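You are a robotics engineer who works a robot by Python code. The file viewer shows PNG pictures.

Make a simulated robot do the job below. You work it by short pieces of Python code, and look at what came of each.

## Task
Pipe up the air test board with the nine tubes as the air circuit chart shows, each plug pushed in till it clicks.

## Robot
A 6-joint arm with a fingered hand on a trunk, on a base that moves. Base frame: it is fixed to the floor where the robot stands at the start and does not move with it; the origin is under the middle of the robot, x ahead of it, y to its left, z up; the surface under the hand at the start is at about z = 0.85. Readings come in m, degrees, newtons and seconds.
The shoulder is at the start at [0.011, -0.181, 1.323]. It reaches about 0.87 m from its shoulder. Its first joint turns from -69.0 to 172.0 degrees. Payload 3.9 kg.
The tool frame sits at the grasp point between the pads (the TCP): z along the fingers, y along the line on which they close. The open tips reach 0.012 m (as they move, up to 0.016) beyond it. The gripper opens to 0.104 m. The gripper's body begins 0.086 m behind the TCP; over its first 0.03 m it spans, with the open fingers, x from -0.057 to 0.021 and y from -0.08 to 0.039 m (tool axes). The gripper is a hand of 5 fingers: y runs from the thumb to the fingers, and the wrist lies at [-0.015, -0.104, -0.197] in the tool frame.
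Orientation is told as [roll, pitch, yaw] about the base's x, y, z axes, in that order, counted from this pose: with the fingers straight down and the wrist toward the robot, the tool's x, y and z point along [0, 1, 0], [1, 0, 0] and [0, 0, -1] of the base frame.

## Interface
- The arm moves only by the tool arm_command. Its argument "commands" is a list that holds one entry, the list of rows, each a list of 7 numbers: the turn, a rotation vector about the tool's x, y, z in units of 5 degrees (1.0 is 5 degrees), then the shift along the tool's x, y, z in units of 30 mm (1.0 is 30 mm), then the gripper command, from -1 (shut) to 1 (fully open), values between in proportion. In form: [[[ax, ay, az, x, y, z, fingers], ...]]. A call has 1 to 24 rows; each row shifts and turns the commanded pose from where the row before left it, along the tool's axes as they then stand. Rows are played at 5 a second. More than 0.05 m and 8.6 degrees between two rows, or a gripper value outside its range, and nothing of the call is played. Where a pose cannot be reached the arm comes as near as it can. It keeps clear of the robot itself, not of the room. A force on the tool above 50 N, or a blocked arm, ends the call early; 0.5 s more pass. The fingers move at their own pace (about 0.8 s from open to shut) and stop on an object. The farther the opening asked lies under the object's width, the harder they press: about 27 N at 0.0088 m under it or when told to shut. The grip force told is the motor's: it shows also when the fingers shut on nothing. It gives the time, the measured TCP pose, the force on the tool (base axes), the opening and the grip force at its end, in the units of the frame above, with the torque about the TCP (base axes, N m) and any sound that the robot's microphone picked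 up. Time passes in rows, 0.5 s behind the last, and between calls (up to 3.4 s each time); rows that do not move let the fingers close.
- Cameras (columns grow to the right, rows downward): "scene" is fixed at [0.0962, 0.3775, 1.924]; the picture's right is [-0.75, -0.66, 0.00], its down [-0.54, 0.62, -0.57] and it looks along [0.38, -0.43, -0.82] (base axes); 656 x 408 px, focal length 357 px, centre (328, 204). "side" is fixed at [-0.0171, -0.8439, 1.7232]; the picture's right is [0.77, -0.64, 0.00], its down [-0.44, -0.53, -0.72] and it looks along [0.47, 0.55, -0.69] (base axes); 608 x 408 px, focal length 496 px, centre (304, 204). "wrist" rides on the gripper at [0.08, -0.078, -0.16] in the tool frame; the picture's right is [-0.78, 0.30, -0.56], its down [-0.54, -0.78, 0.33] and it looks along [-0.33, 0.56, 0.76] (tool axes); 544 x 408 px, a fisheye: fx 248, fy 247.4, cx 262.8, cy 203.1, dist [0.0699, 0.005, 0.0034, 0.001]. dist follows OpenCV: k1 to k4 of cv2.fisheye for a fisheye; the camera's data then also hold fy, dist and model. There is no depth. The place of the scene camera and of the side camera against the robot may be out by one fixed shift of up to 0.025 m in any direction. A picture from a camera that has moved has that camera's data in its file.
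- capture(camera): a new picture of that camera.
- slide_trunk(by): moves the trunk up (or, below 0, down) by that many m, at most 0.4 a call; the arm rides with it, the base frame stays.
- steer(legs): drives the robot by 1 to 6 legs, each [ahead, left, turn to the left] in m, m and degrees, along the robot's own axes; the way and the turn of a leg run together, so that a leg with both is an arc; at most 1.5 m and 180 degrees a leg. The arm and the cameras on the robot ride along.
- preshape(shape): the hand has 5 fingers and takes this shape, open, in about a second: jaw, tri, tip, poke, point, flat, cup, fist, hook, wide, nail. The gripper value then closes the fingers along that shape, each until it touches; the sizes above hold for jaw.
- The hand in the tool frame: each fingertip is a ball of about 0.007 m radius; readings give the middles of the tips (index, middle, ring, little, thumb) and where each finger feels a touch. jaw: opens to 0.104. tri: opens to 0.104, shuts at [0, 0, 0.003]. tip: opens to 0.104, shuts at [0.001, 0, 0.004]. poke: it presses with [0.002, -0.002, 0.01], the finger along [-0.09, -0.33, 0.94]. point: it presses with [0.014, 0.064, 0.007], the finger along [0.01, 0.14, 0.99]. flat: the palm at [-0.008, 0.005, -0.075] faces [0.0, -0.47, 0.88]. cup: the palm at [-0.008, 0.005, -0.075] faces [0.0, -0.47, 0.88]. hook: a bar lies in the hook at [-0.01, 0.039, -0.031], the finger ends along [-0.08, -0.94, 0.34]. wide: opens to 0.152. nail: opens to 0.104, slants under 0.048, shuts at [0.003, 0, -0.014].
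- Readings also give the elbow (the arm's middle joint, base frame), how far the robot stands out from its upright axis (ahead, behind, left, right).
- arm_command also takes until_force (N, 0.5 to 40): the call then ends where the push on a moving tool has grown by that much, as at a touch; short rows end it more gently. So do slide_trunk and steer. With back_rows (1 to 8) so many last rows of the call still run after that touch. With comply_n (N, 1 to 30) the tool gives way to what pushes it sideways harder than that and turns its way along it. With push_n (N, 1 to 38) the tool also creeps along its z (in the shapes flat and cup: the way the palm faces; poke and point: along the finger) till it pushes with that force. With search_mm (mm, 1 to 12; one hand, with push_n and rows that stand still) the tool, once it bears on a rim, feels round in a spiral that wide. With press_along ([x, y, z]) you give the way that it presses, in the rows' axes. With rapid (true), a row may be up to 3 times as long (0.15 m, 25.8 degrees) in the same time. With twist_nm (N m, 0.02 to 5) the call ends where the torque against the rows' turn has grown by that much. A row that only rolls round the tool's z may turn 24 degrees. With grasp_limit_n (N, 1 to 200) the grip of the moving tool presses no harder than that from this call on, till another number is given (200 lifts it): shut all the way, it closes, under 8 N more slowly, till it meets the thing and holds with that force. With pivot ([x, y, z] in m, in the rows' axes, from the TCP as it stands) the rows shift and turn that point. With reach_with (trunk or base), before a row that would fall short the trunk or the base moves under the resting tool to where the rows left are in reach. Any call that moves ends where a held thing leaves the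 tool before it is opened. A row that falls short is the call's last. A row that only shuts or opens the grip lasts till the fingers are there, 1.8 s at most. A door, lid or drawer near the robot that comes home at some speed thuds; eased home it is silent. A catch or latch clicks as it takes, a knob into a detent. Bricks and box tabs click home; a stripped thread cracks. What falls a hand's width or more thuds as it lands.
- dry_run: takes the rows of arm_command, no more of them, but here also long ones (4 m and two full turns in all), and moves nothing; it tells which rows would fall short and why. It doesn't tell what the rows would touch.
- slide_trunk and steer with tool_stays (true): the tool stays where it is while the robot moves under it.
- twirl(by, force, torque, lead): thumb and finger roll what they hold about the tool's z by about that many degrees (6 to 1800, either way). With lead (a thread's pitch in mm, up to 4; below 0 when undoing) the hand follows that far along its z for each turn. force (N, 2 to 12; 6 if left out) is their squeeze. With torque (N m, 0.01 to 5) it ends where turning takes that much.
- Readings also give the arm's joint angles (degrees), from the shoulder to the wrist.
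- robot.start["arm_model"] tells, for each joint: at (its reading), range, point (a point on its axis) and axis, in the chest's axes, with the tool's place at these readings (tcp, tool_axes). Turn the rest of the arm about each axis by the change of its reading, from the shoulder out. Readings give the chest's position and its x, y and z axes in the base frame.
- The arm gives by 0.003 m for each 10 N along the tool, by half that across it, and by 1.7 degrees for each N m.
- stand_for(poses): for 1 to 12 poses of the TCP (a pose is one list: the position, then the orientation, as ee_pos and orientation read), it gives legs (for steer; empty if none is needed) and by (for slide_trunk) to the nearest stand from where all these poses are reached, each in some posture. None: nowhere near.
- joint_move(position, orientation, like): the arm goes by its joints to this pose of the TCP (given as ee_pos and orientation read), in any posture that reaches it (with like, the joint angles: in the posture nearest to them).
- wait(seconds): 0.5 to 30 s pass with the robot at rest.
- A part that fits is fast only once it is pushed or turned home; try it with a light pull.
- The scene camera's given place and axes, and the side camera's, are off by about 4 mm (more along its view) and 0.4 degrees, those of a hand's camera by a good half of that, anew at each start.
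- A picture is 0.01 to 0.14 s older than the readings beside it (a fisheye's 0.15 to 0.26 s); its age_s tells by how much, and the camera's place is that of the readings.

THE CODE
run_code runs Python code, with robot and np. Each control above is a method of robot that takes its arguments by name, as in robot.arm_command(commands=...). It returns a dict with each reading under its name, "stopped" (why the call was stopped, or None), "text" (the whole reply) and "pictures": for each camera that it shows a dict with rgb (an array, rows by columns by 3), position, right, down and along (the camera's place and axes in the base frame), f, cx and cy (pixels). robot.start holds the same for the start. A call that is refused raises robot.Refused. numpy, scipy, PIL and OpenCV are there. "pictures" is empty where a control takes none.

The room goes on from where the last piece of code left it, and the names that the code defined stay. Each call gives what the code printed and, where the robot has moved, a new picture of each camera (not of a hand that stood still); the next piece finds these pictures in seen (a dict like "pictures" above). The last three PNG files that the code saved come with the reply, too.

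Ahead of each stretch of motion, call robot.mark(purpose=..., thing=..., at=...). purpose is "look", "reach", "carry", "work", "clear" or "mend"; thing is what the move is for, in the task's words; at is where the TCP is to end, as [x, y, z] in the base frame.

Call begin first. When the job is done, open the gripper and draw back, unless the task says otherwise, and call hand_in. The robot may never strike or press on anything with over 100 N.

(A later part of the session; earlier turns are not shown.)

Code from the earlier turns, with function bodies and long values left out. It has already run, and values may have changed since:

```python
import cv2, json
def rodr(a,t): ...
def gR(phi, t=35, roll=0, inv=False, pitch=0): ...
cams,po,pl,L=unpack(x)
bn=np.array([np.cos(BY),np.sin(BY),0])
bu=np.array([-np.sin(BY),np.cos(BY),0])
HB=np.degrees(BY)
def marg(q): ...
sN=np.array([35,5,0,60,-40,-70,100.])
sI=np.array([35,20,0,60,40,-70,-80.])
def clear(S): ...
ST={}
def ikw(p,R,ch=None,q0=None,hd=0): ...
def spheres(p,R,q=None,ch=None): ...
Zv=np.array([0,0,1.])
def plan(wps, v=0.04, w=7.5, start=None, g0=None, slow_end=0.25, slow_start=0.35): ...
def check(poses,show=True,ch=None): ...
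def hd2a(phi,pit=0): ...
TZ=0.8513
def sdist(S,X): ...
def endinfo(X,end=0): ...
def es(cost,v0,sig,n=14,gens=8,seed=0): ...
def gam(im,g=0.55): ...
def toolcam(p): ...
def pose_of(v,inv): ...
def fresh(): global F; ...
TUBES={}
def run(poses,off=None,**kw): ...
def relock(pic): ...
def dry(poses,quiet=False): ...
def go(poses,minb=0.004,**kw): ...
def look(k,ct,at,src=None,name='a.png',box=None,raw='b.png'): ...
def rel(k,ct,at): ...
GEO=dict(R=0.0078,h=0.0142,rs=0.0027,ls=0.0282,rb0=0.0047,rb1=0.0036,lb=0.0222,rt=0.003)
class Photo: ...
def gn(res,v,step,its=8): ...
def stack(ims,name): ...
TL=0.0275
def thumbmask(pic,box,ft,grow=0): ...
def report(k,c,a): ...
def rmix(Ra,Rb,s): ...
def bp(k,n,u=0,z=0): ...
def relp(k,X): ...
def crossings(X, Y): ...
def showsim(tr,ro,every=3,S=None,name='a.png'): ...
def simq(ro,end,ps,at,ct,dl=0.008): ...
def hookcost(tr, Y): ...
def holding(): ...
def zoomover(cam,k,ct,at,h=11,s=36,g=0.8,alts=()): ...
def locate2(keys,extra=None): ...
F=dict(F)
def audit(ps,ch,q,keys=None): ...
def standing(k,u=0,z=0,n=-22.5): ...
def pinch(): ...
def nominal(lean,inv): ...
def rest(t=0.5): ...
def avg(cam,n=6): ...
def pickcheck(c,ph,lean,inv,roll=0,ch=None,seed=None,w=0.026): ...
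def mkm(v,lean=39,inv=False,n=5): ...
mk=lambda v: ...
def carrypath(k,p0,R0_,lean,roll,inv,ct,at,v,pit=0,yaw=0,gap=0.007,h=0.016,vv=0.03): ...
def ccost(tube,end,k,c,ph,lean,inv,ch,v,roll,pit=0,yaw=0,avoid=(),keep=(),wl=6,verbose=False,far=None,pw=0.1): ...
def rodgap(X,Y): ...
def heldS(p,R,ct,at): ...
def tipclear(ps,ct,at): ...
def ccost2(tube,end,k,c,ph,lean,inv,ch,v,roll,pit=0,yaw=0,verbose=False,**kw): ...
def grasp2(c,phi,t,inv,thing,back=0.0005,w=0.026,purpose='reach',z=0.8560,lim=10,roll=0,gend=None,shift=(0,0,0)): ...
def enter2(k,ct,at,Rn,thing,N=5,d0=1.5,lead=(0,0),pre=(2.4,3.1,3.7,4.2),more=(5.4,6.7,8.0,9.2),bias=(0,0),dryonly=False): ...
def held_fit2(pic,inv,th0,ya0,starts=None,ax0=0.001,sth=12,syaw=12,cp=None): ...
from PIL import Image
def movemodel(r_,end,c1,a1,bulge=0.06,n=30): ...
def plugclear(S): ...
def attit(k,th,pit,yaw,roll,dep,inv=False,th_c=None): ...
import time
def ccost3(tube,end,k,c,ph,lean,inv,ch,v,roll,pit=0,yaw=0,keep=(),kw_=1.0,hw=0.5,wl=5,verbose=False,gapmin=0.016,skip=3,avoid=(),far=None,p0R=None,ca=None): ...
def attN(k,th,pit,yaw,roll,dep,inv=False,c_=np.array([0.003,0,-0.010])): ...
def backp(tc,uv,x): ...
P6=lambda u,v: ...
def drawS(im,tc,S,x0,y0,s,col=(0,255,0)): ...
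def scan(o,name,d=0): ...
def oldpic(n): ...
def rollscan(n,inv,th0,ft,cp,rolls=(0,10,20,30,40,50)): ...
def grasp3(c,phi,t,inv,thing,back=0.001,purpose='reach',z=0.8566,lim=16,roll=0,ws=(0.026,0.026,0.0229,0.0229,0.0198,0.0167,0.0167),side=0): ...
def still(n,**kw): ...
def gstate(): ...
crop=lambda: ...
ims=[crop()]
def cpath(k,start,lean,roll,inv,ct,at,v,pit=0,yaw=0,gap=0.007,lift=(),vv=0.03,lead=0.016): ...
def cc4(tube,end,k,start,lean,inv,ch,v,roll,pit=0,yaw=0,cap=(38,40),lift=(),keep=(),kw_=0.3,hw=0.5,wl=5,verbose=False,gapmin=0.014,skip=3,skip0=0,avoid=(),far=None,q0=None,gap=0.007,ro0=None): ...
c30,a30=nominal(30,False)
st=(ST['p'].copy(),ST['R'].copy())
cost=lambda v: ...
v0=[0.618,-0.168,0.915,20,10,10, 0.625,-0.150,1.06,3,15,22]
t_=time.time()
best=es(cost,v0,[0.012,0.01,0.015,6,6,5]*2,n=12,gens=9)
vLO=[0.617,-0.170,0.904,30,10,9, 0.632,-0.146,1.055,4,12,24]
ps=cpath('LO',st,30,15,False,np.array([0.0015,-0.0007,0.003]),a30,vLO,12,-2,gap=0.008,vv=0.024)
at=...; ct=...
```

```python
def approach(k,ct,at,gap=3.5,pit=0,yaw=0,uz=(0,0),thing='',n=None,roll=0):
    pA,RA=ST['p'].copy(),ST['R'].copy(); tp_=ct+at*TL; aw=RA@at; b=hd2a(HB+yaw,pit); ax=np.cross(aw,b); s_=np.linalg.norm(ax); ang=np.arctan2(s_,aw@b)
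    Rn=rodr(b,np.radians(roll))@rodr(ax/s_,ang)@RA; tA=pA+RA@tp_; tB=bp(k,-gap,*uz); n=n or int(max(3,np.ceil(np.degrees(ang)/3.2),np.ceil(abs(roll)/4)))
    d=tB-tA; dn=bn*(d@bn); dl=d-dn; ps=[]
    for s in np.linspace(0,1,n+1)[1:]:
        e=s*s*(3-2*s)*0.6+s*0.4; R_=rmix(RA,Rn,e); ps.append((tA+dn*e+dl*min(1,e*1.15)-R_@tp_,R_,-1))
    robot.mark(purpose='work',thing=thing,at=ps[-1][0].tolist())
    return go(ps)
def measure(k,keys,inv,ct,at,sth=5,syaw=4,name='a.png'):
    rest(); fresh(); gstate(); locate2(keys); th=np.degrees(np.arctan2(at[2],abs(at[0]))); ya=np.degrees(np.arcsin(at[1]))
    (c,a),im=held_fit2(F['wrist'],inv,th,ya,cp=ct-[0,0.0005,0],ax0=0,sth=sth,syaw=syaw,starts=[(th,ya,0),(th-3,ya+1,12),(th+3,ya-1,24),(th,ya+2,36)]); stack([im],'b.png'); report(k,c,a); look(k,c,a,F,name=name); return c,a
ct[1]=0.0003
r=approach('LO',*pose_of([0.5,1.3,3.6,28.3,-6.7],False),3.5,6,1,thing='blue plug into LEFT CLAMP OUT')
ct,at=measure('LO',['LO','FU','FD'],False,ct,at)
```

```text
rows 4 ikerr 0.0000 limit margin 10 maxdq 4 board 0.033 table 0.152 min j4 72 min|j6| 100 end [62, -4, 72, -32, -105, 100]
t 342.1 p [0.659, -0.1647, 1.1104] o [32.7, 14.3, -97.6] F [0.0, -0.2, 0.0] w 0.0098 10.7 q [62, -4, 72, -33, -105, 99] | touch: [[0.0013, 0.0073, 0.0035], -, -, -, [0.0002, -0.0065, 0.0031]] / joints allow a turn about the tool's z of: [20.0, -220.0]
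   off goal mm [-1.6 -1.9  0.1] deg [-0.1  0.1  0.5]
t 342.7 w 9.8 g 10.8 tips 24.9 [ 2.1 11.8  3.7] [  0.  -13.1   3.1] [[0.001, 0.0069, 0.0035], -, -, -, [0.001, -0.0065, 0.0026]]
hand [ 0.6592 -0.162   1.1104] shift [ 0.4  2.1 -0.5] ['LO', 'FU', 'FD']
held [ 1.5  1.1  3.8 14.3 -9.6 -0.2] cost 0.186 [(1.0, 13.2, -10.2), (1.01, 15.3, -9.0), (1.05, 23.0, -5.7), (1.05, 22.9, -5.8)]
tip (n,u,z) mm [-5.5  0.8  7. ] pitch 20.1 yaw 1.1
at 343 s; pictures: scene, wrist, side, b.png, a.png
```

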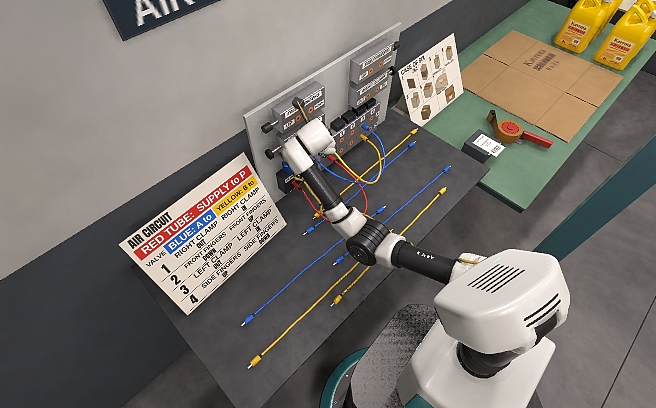

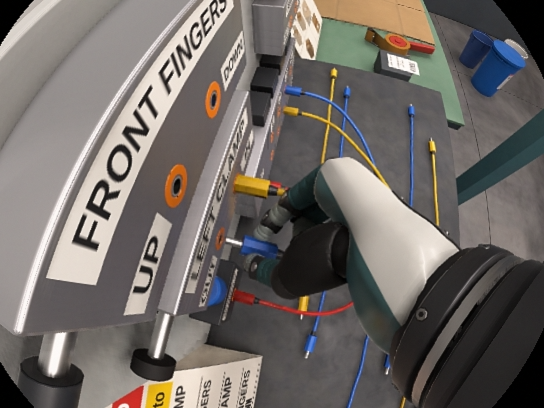

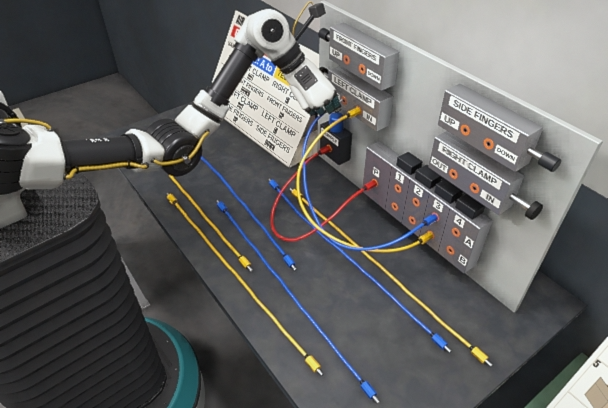

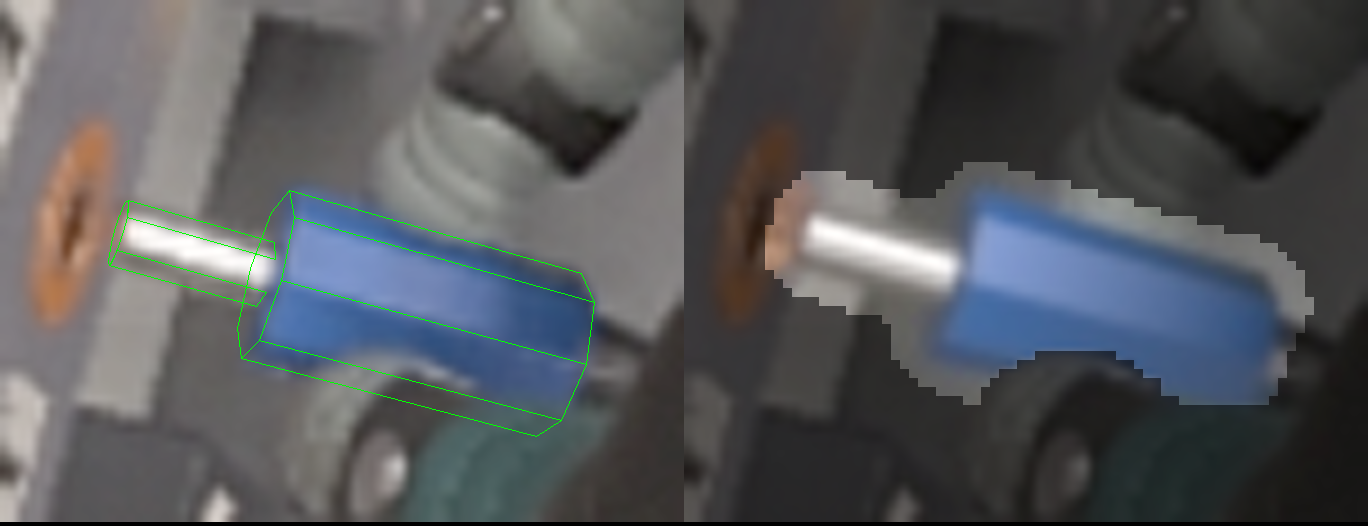

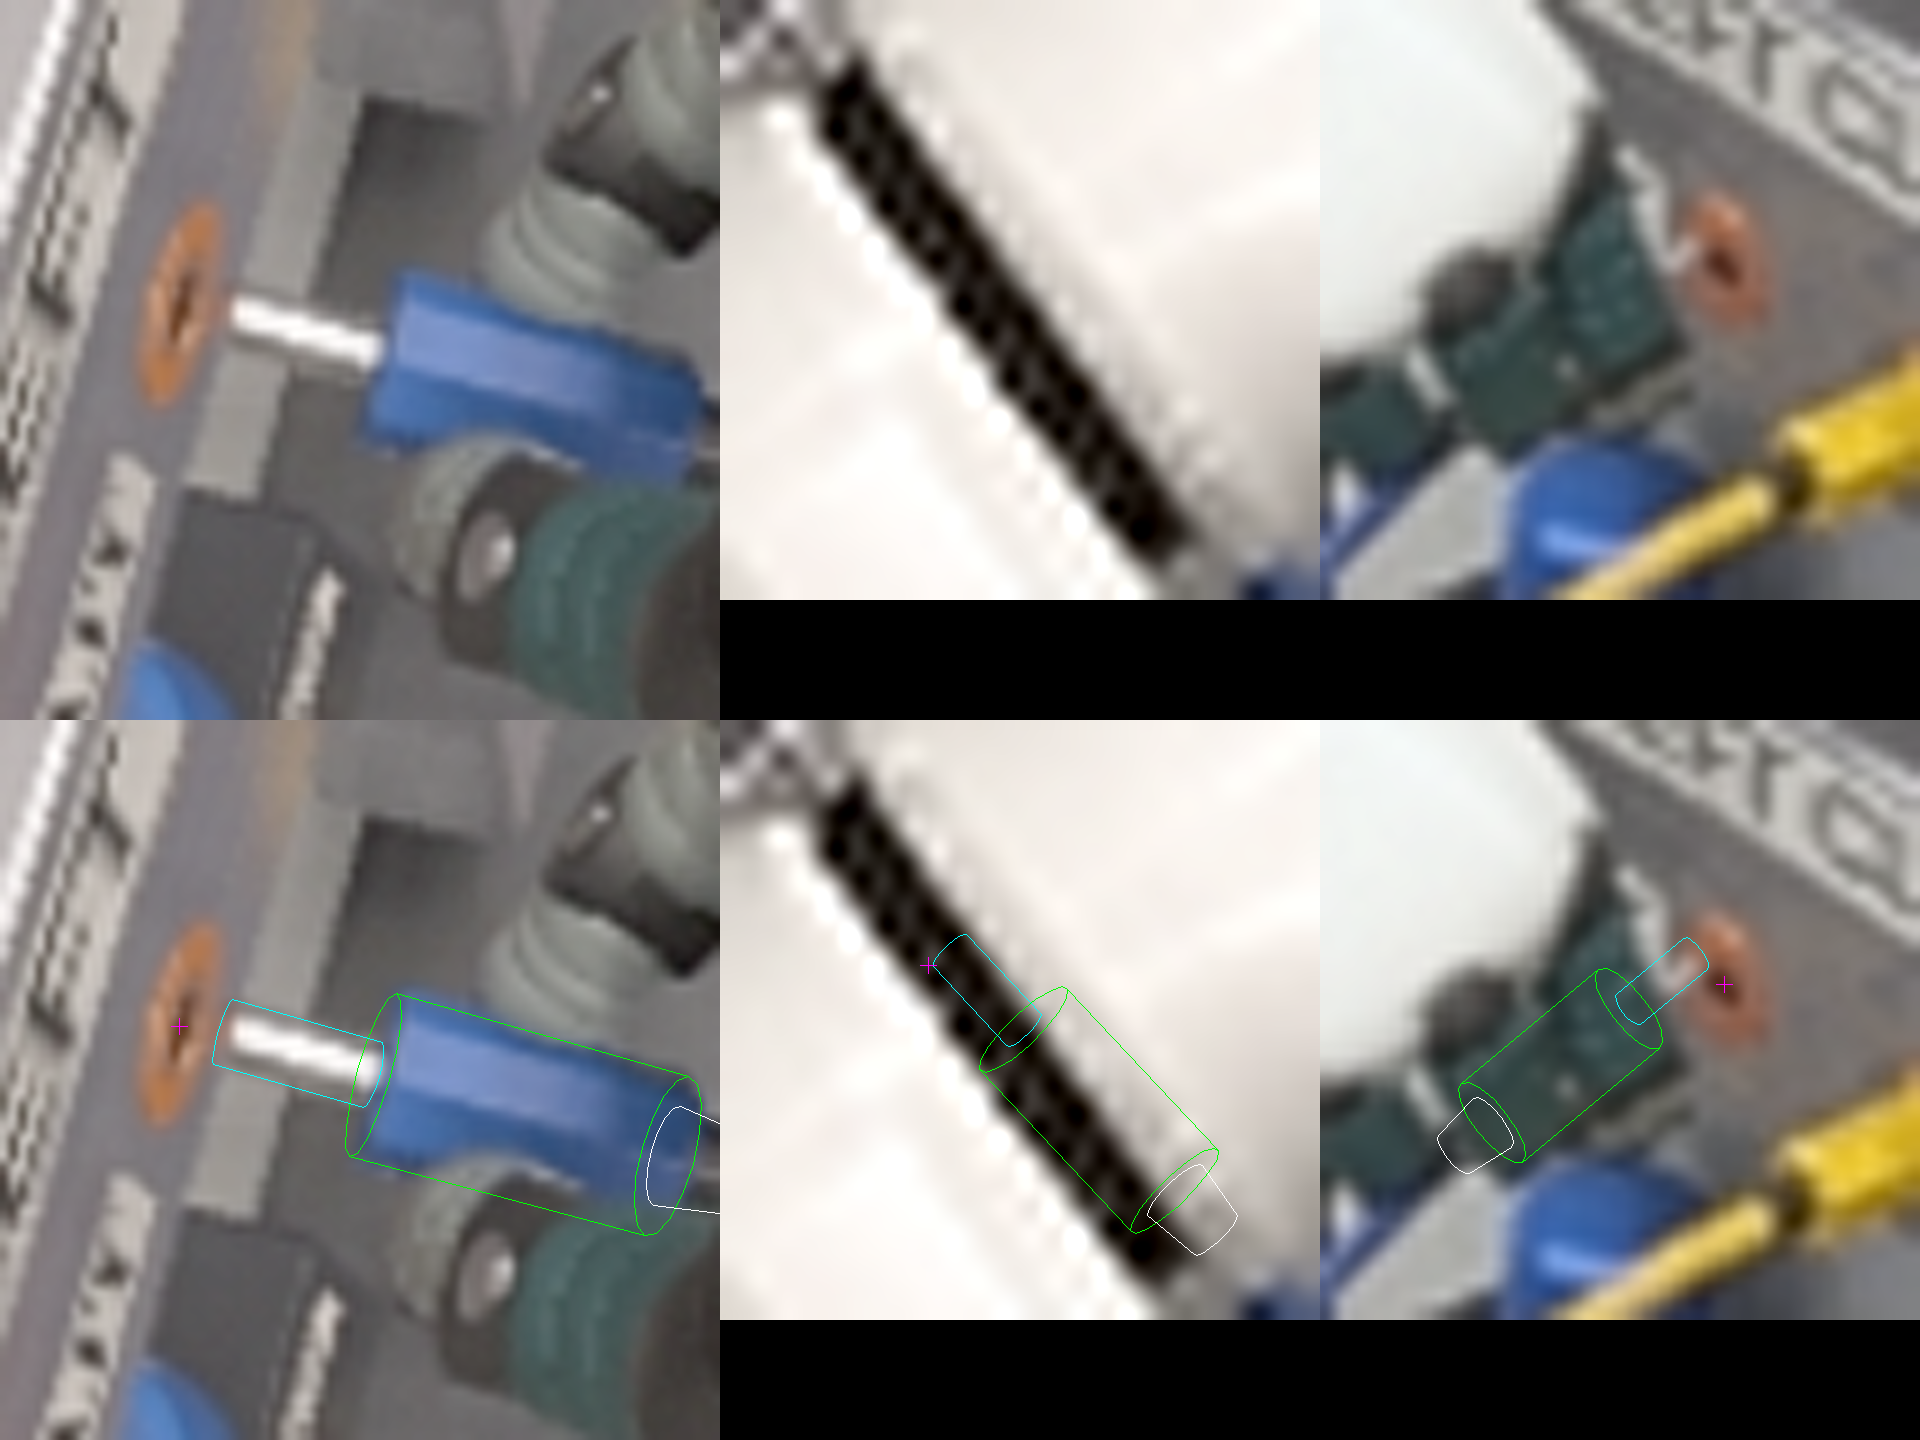

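```python
Fo=F['wrist']['rgb'].copy(); fresh(); print(ST['r']['clock'],np.abs(F['wrist']['rgb'][214:272,212:288].astype(float)-Fo[214:272,212:288]).mean())
def thscan(pic,inv,ths,cp,ya0,syaw=1.5,rolls=(0,-6,6),sy=0.0007):
    tc=toolcam(pic); box=(228,214,286,272) if inv else (212,214,288,272); Ph=Photo(tc,box,thumbmask(pic,box,np.array(ST['r']['fingertips'])[4],0)); out=[]
    mid=ths[len(ths)//2]; Ph.prep(*pose_of(np.r_[cp*1000,mid,ya0],inv),0,GEO,dil=3)
    for th in ths:
        def un(v): c,a=pose_of(np.r_[v[:3],th,v[3]],inv); return c,a,v[4],GEO
        def res(v):
            c,a,r_,g=un(v); d=c-cp
            return np.r_[Ph.res(c,a,r_,g),(d@a)/0.002,(d-a*(d@a))/sy,(v[3]-ya0)/syaw]
        b=min((gn(res,np.r_[cp*1000,ya0,r0],[0.2,0.15,0.25,0.6,2],its=8)[:2][::-1] for r0 in rolls),key=lambda o:o[0]); out.append((b[0],th,b[1],un(b[1])[:2]))
    m=min(o[0] for o in out)
    for o in out: print('th %.0f cost %.3f'%(o[1],o[0]/m),o[2].round(1),rel(K_,*o[3]))
    return out
K_='LO'; o_=thscan(F['wrist'],False,(14,18,22,26,30),np.array([0.0008,0.0008,0.0033]),-6.7)
ims=[zoomover('side','LO',*o_[i][3],h=9,s=30) for i in (0,2,4)]; Image.fromarray(np.vstack(ims)).save('a.png')
Image.fromarray(np.hstack([cv2.resize(gam(im[214:272,212:288],0.6),None,fx=9,fy=9,interpolation=cv2.INTER_CUBIC) for im in (Fo,F['wrist']['rgb'])])).save('b.png')
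```

```text
342.7 6.9642316999395035
th 14 cost 1.000 [ 0.9  0.4  3.2 -5.1  2.1] [-6.3 -0.7  7.1]
th 18 cost 1.091 [ 0.2  0.6  3.9 -4.1  4.1] [-5.8 -0.6  4.2]
th 22 cost 1.185 [ 0.1  0.6  3.3 -3.3  3.4] [-5.8 -0.7  2.8]
th 26 cost 1.381 [-0.4  0.5  3.  -1.5  2.3] [-6.1 -0.9  0.8]
th 30 cost 1.446 [-1.   0.8  3.4  0.2  2.6] [-6.3 -1.4 -2. ]
at 347 s; pictures: a.png, b.png
```

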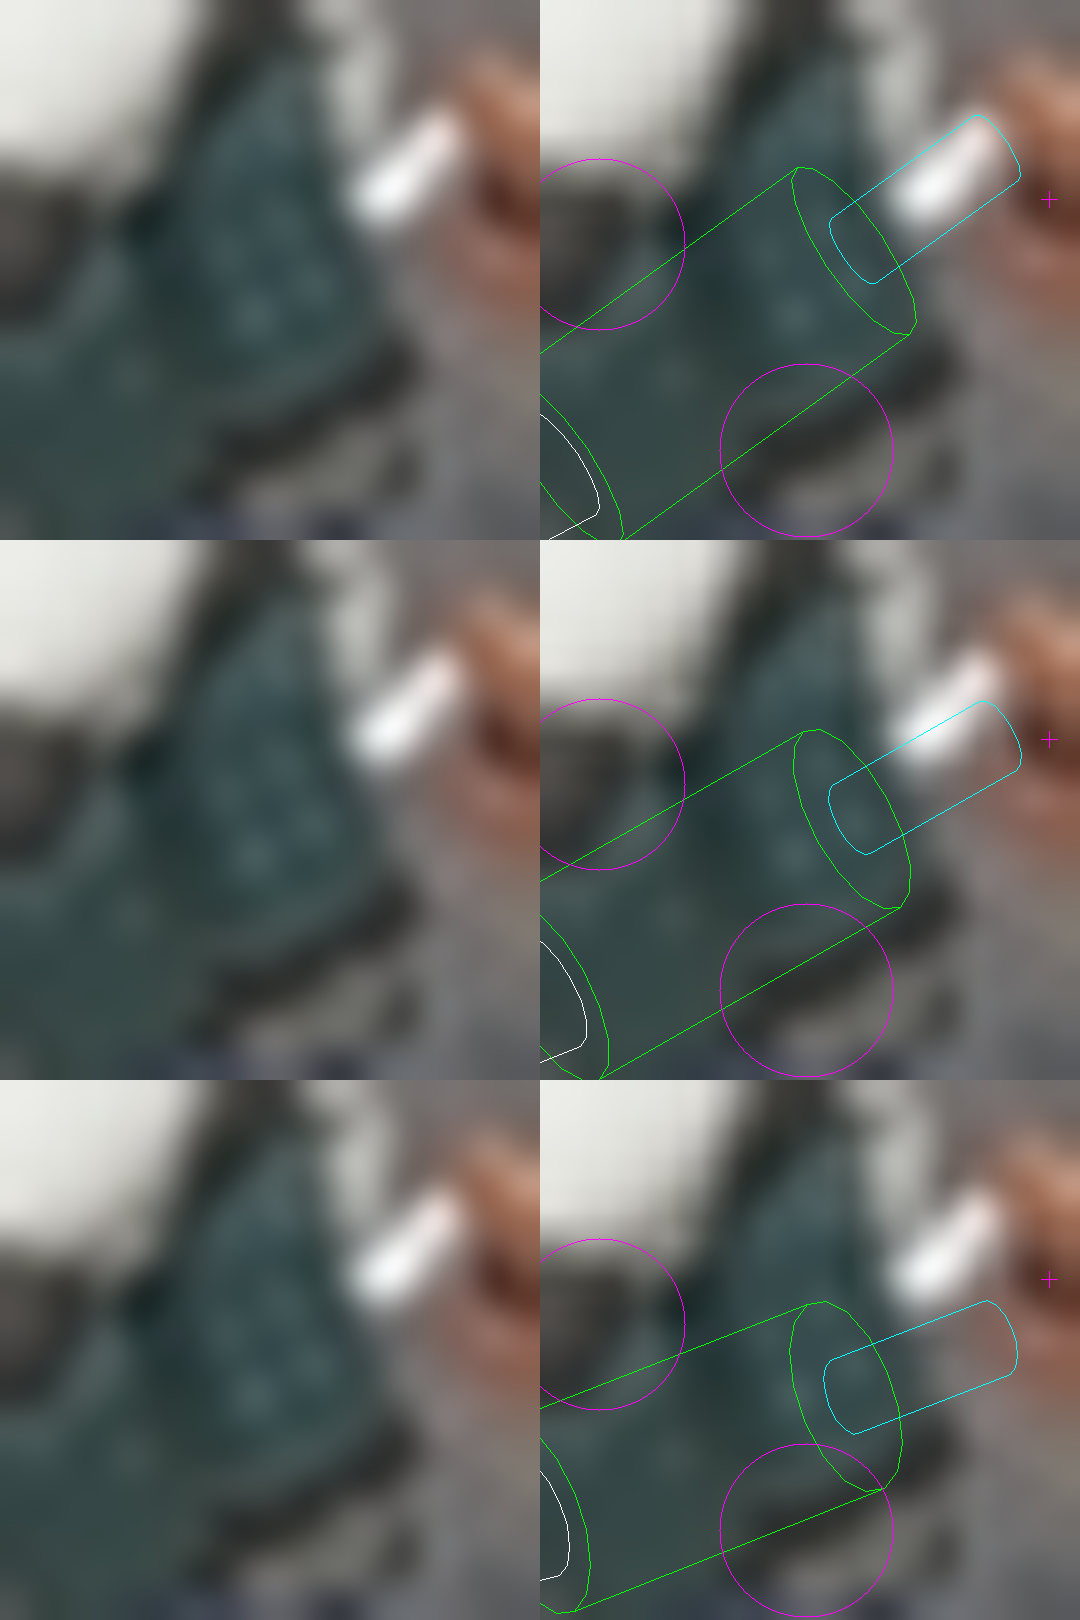

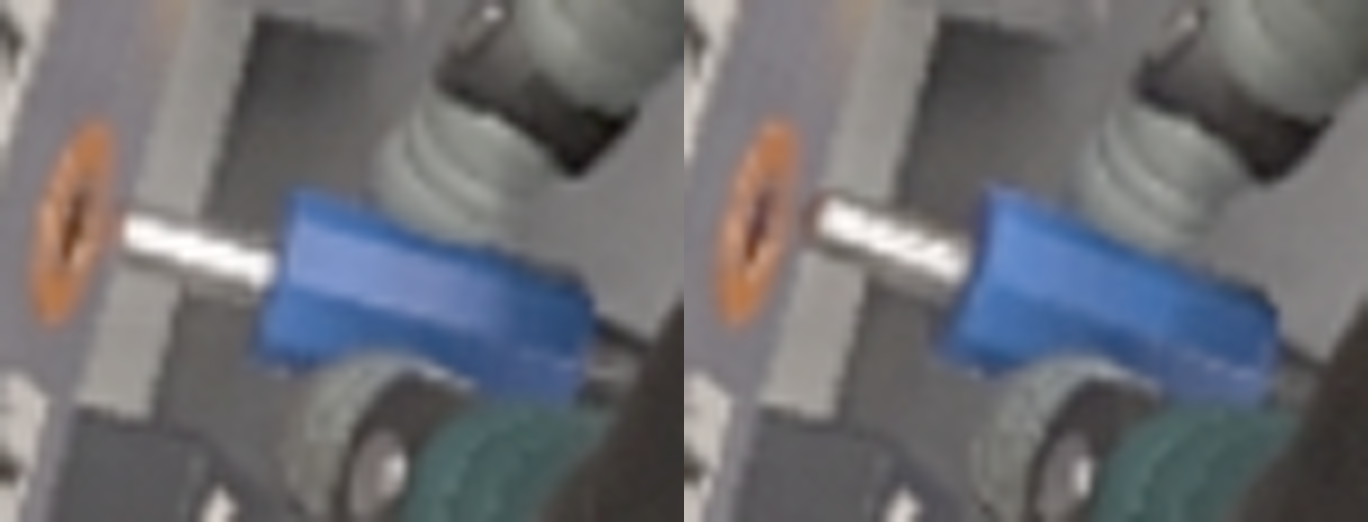

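```python
fresh()
o_=thscan(F['wrist'],False,(2,5,8,11,14,17),np.array([0.0008,0.0005,0.0035]),-5.5,syaw=2.5,rolls=(2,))
cs_=np.array([o[0] for o in o_]); w_=np.exp(-(cs_/cs_.min()-1)/0.012); w_/=w_.sum(); th_=float(w_@[o[1] for o in o_]); v_=w_@np.array([o[2] for o in o_])
ct,at=pose_of(np.r_[v_[:3],th_,v_[3]],False); print('theta',th_,v_); report('LO',ct,at); pre_=zoomover('side','LO',ct,at,h=9,s=30)
d=rel('LO',ct,at); pA,RA=ST['p'].copy(),ST['R'].copy()
if 3<th_<16 and -9<d[0]<-4 and abs(d[1])<4:
    T_=lambda n,u,z:(pA+(bn*(n-d[0])+bu*(u-d[1])+Zv*(z-d[2]))*0.001,RA,-1)
    ps=[T_(d[0]+0.3,d[1]*0.6,d[2]*0.6-0.6),T_(d[0]*0.5-2.2,d[1]*0.1,d[2]*0.1-1.8),T_(-3.0,0,-1.9),T_(-1.0,0,-1.2),T_(0.8,0,-0.6),T_(2.4,0,-0.2),T_(3.8,0,0.0),T_(5.0,0,0.2)]
    robot.mark(purpose='work',thing='blue plug into LEFT CLAMP OUT',at=ps[-1][0].tolist())
    r=go(ps,until_force=2.5); gstate(); rest(); gstate(); print(ST['r']['wrist_force']); fresh(); locate2(['FU','FD']); report('LO',ct,at); look('LO',ct,at,F)
    Image.fromarray(np.vstack([pre_,zoomover('side','LO',ct,at,h=9,s=30)])).save('b.png')
```

```text
th 2 cost 1.000 [ 2.2  0.3  2.8 -7.9  1.2] [-7.9 -0.7 13.4]
th 5 cost 1.008 [ 1.   1.2  4.6 -6.8  1. ] [-7.2 -1.3  9.7]
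th 8 cost 1.025 [ 0.6  1.1  4.4 -5.3  0.4] [-7.  -1.6  8.4]
th 11 cost 1.150 [ 0.3  0.7  4.2 -5.2  2.6] [-6.7 -1.   7.3]
th 14 cost 1.252 [ 0.1  0.6  4.  -5.   5.1] [-6.5 -0.6  5.9]
th 17 cost 1.344 [-0.4  0.8  4.4 -3.7  5.3] [-6.2 -1.   3.9]
theta 3.4068999102441326 [ 1.6716  0.6305  3.4856 -7.3516  1.0453]
tip (n,u,z) mm [-7.6 -0.9 11.9] pitch 30.1 yaw -3.8
rows 8 ikerr 0.0000 limit margin 10 maxdq 1 board 0.021 table 0.177 min j4 69 min|j6| 102 end [62, -4, 69, -32, -102, 101]
t 353.1 p [0.6699, -0.1651, 1.0992] o [32.7, 14.3, -97.7] F [-1.7, -2.2, -1.7] w 0.0081 13.3 q [62, -4, 69, -32, -103, 101] | touch: [[0.005, 0.0079, 0.004], -, -, -, [-0.0002, -0.0053, 0.003]] / joints allow a turn about the tool's z of: [40.0, -240.0] / stopped in row 8: the force on the tool changed by as much as was asked; the commanded pose now lies on the row's line, as far along as the tool got
   off goal mm [-1.9 -3.2  0.5] deg [-0.1 -0.   0. ]
t 353.1 w 8.1 g 13.3 tips 21.8 [ 5.2 11.4  4.6] [ -1.  -10.4   2. ] [[0.005, 0.0079, 0.004], -, -, -, [-0.0002, -0.0053, 0.003]]
t 353.7 w 8.3 g 13.3 tips 24.2 [ 0.9 11.4  4.4] [ -1.3 -12.8   3.6] [[-0.0001, 0.0077, 0.0043], -, -, -, [0.0, -0.0077, 0.0031]]
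[-2.0, 2.2, -0.5]
hand [ 0.6703 -0.1633  1.0988] shift [ 0.6  1.2 -1.4] ['FU', 'FD']
tip (n,u,z) mm [ 3.5 -1.7  0.2] pitch 30.0 yaw -4.2
at 354 s; pictures: scene, wrist, side, a.png, b.png
```

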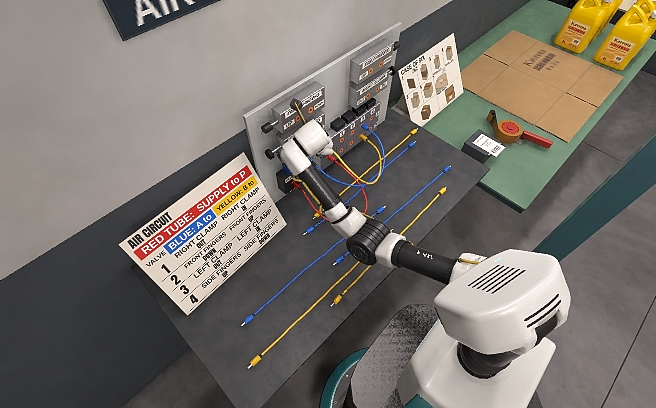

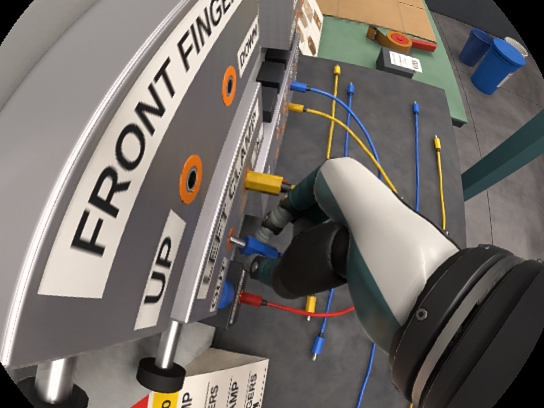

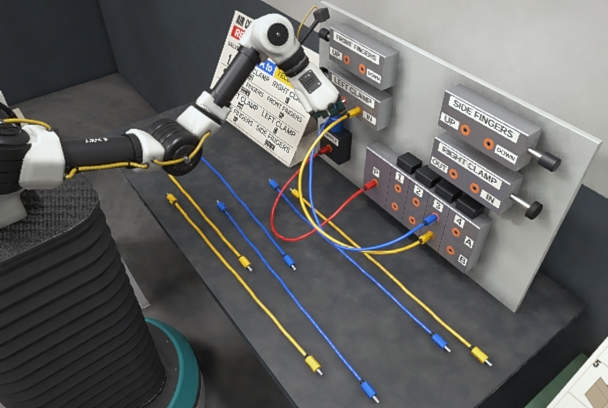

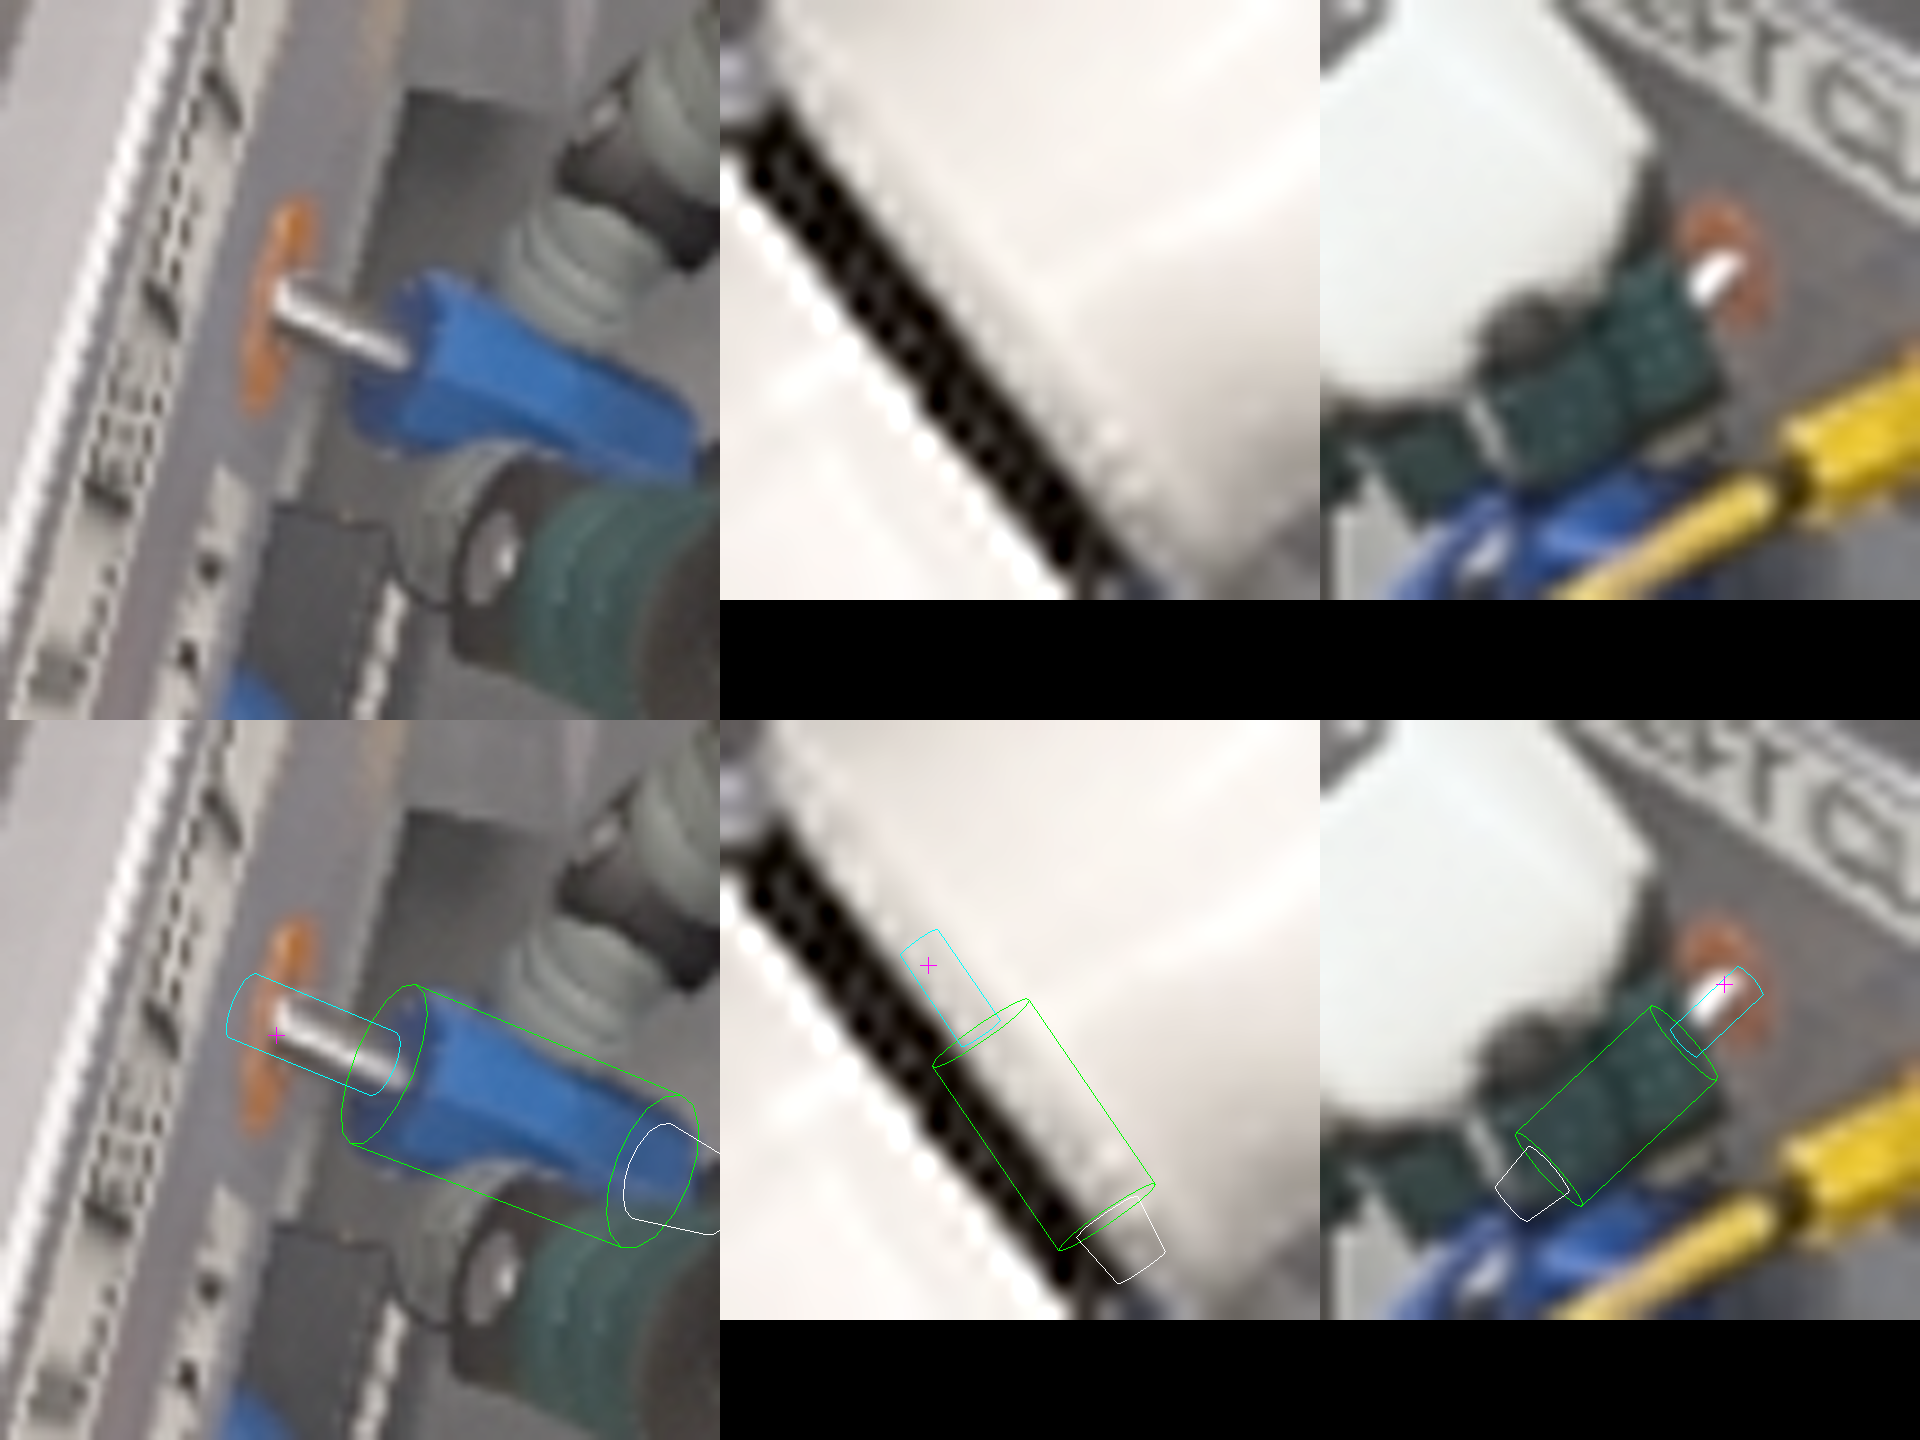

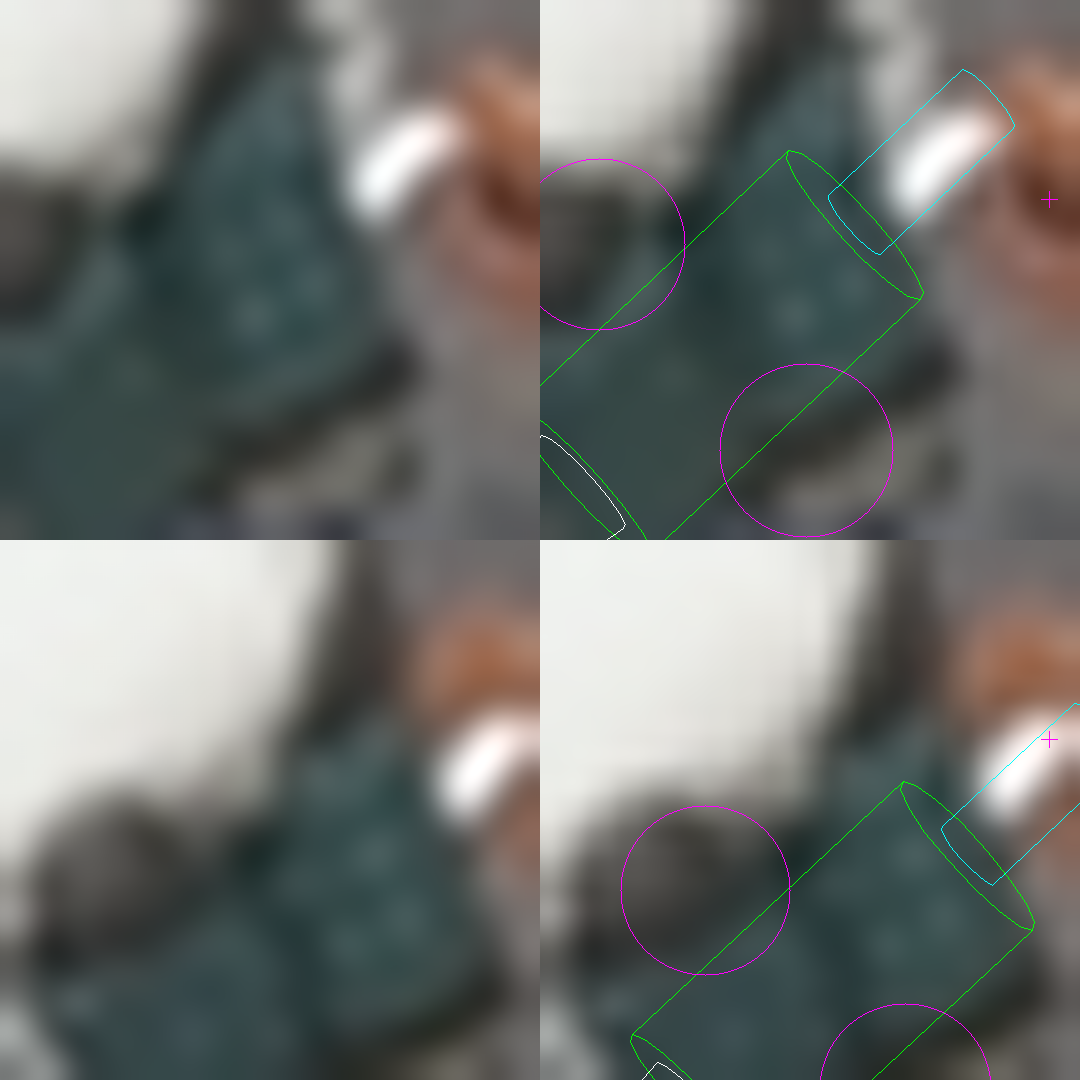

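```python
pA,RA=ST['p'].copy(),ST['R'].copy(); pc=np.array([0.0,0.0003,0.004]); P0_=pA+RA@pc; print('pinch',relp('LO',P0_))
tipw=bp('LO',1.6,-0.3,0.3); Lv=tipw-P0_; L_=np.linalg.norm(Lv); aw=Lv/L_; tilt=np.degrees(np.arccos(aw@bn)); print('L %.1f tilt %.1f'%(L_*1000,tilt))
ax=np.cross(aw,bn); ax/=np.linalg.norm(ax); ps=[]
for f_,rot,dep in ((0.1,3,2.0),(0.22,7,2.6),(0.36,10.5,3.3),(0.54,11.5,4.1),(0.72,11.5,4.9),(0.88,11.5,5.7),(1.0,11.5,6.4),(1.03,11.5,7.2)):
    a_=rodr(ax,np.radians(tilt*f_))@aw; R_=rodr(ax,np.radians(rot))@RA; t_=bp('LO',dep,-0.3*(1-f_)+0.5*min(1,3*f_),0.3*(1-f_)); ps.append((t_-a_*L_-R_@pc,R_,-1))
o=check(ps); audit(ps,ST['ch'],ST['q']); ok=dry(ps,True); print(ok,[relp('LO',p+R@pc).tolist() for p,R,g in ps])
if ok and o[:,3].min()>0.004:
    robot.mark(purpose='work',thing='blue plug into LEFT CLAMP OUT',at=ps[-1][0].tolist())
    r=run(ps,until_force=7,grasp_limit_n=11); gstate(); rest(); print(ST['r']['wrist_force']); fresh(); locate2(['FU','FD']); print('pinch',relp('LO',ST['p']+ST['R']@pinch()))
    look('LO',*standing('LO',0,0,-22.5),F)
```

```text
pinch [-21.3   0.8 -14.8]
L 27.4 tilt 33.4
rows 8 ikerr 0.0000 limit margin 7 maxdq 5 board 0.011 table 0.197 min j4 53 min|j6| 104 end [72, -3, 53, -30, -108, 98]
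rows 8 err 0.0000 margin 7 maxdq 5 board 0.011 table 0.197 plugs 0.006 j2 -4 j4 53 end [72, -3, 53, -30, -108, 98] {'Y2': (7, 0)}
True [[-21.8, 0.9, -13.4], [-22.1, 1.0, -11.8], [-22.3, 1.0, -9.8], [-22.4, 0.9, -7.1], [-22.2, 0.7, -4.4], [-21.7, 0.6, -1.9], [-21.0, 0.5, 0.0], [-20.2, 0.5, 0.5]]
t 357.5 p [0.6691, -0.1647, 1.1018] o [29.0, 14.1, -98.4] F [0.2, 0.9, -0.7] w 0.0087 12.5 q [64, -4, 65, -32, -105, 100] | touch: [[0.0019, 0.0065, 0.0035], -, -, -, [0.0016, -0.0092, 0.0034]] / joints allow a turn about the tool's z of: [60.0, -220.0] / stopped in row 3: the force on the tool changed by as much as was asked; the commanded pose now lies on the row's line, as far along as the tool got
   off goal mm [ -2.9  -1.  -12.6] deg [-0.4 -7.9 -0.2]
t 357.5 w 8.7 g 12.5 tips 22.9 [ 1.7 10.   3.8] [  1.6 -12.9   3.3] [[0.0019, 0.0065, 0.0035], -, -, -, [0.0016, -0.0092, 0.0034]]
[-2.9, 1.6, -1.0]
hand [ 0.6693 -0.1632  1.0995] shift [ 0.6  1.3 -1.7] ['FU', 'FD']
pinch [-21.5   2.2 -12.1]
at 359 s; pictures: scene, wrist, side, a.png
```

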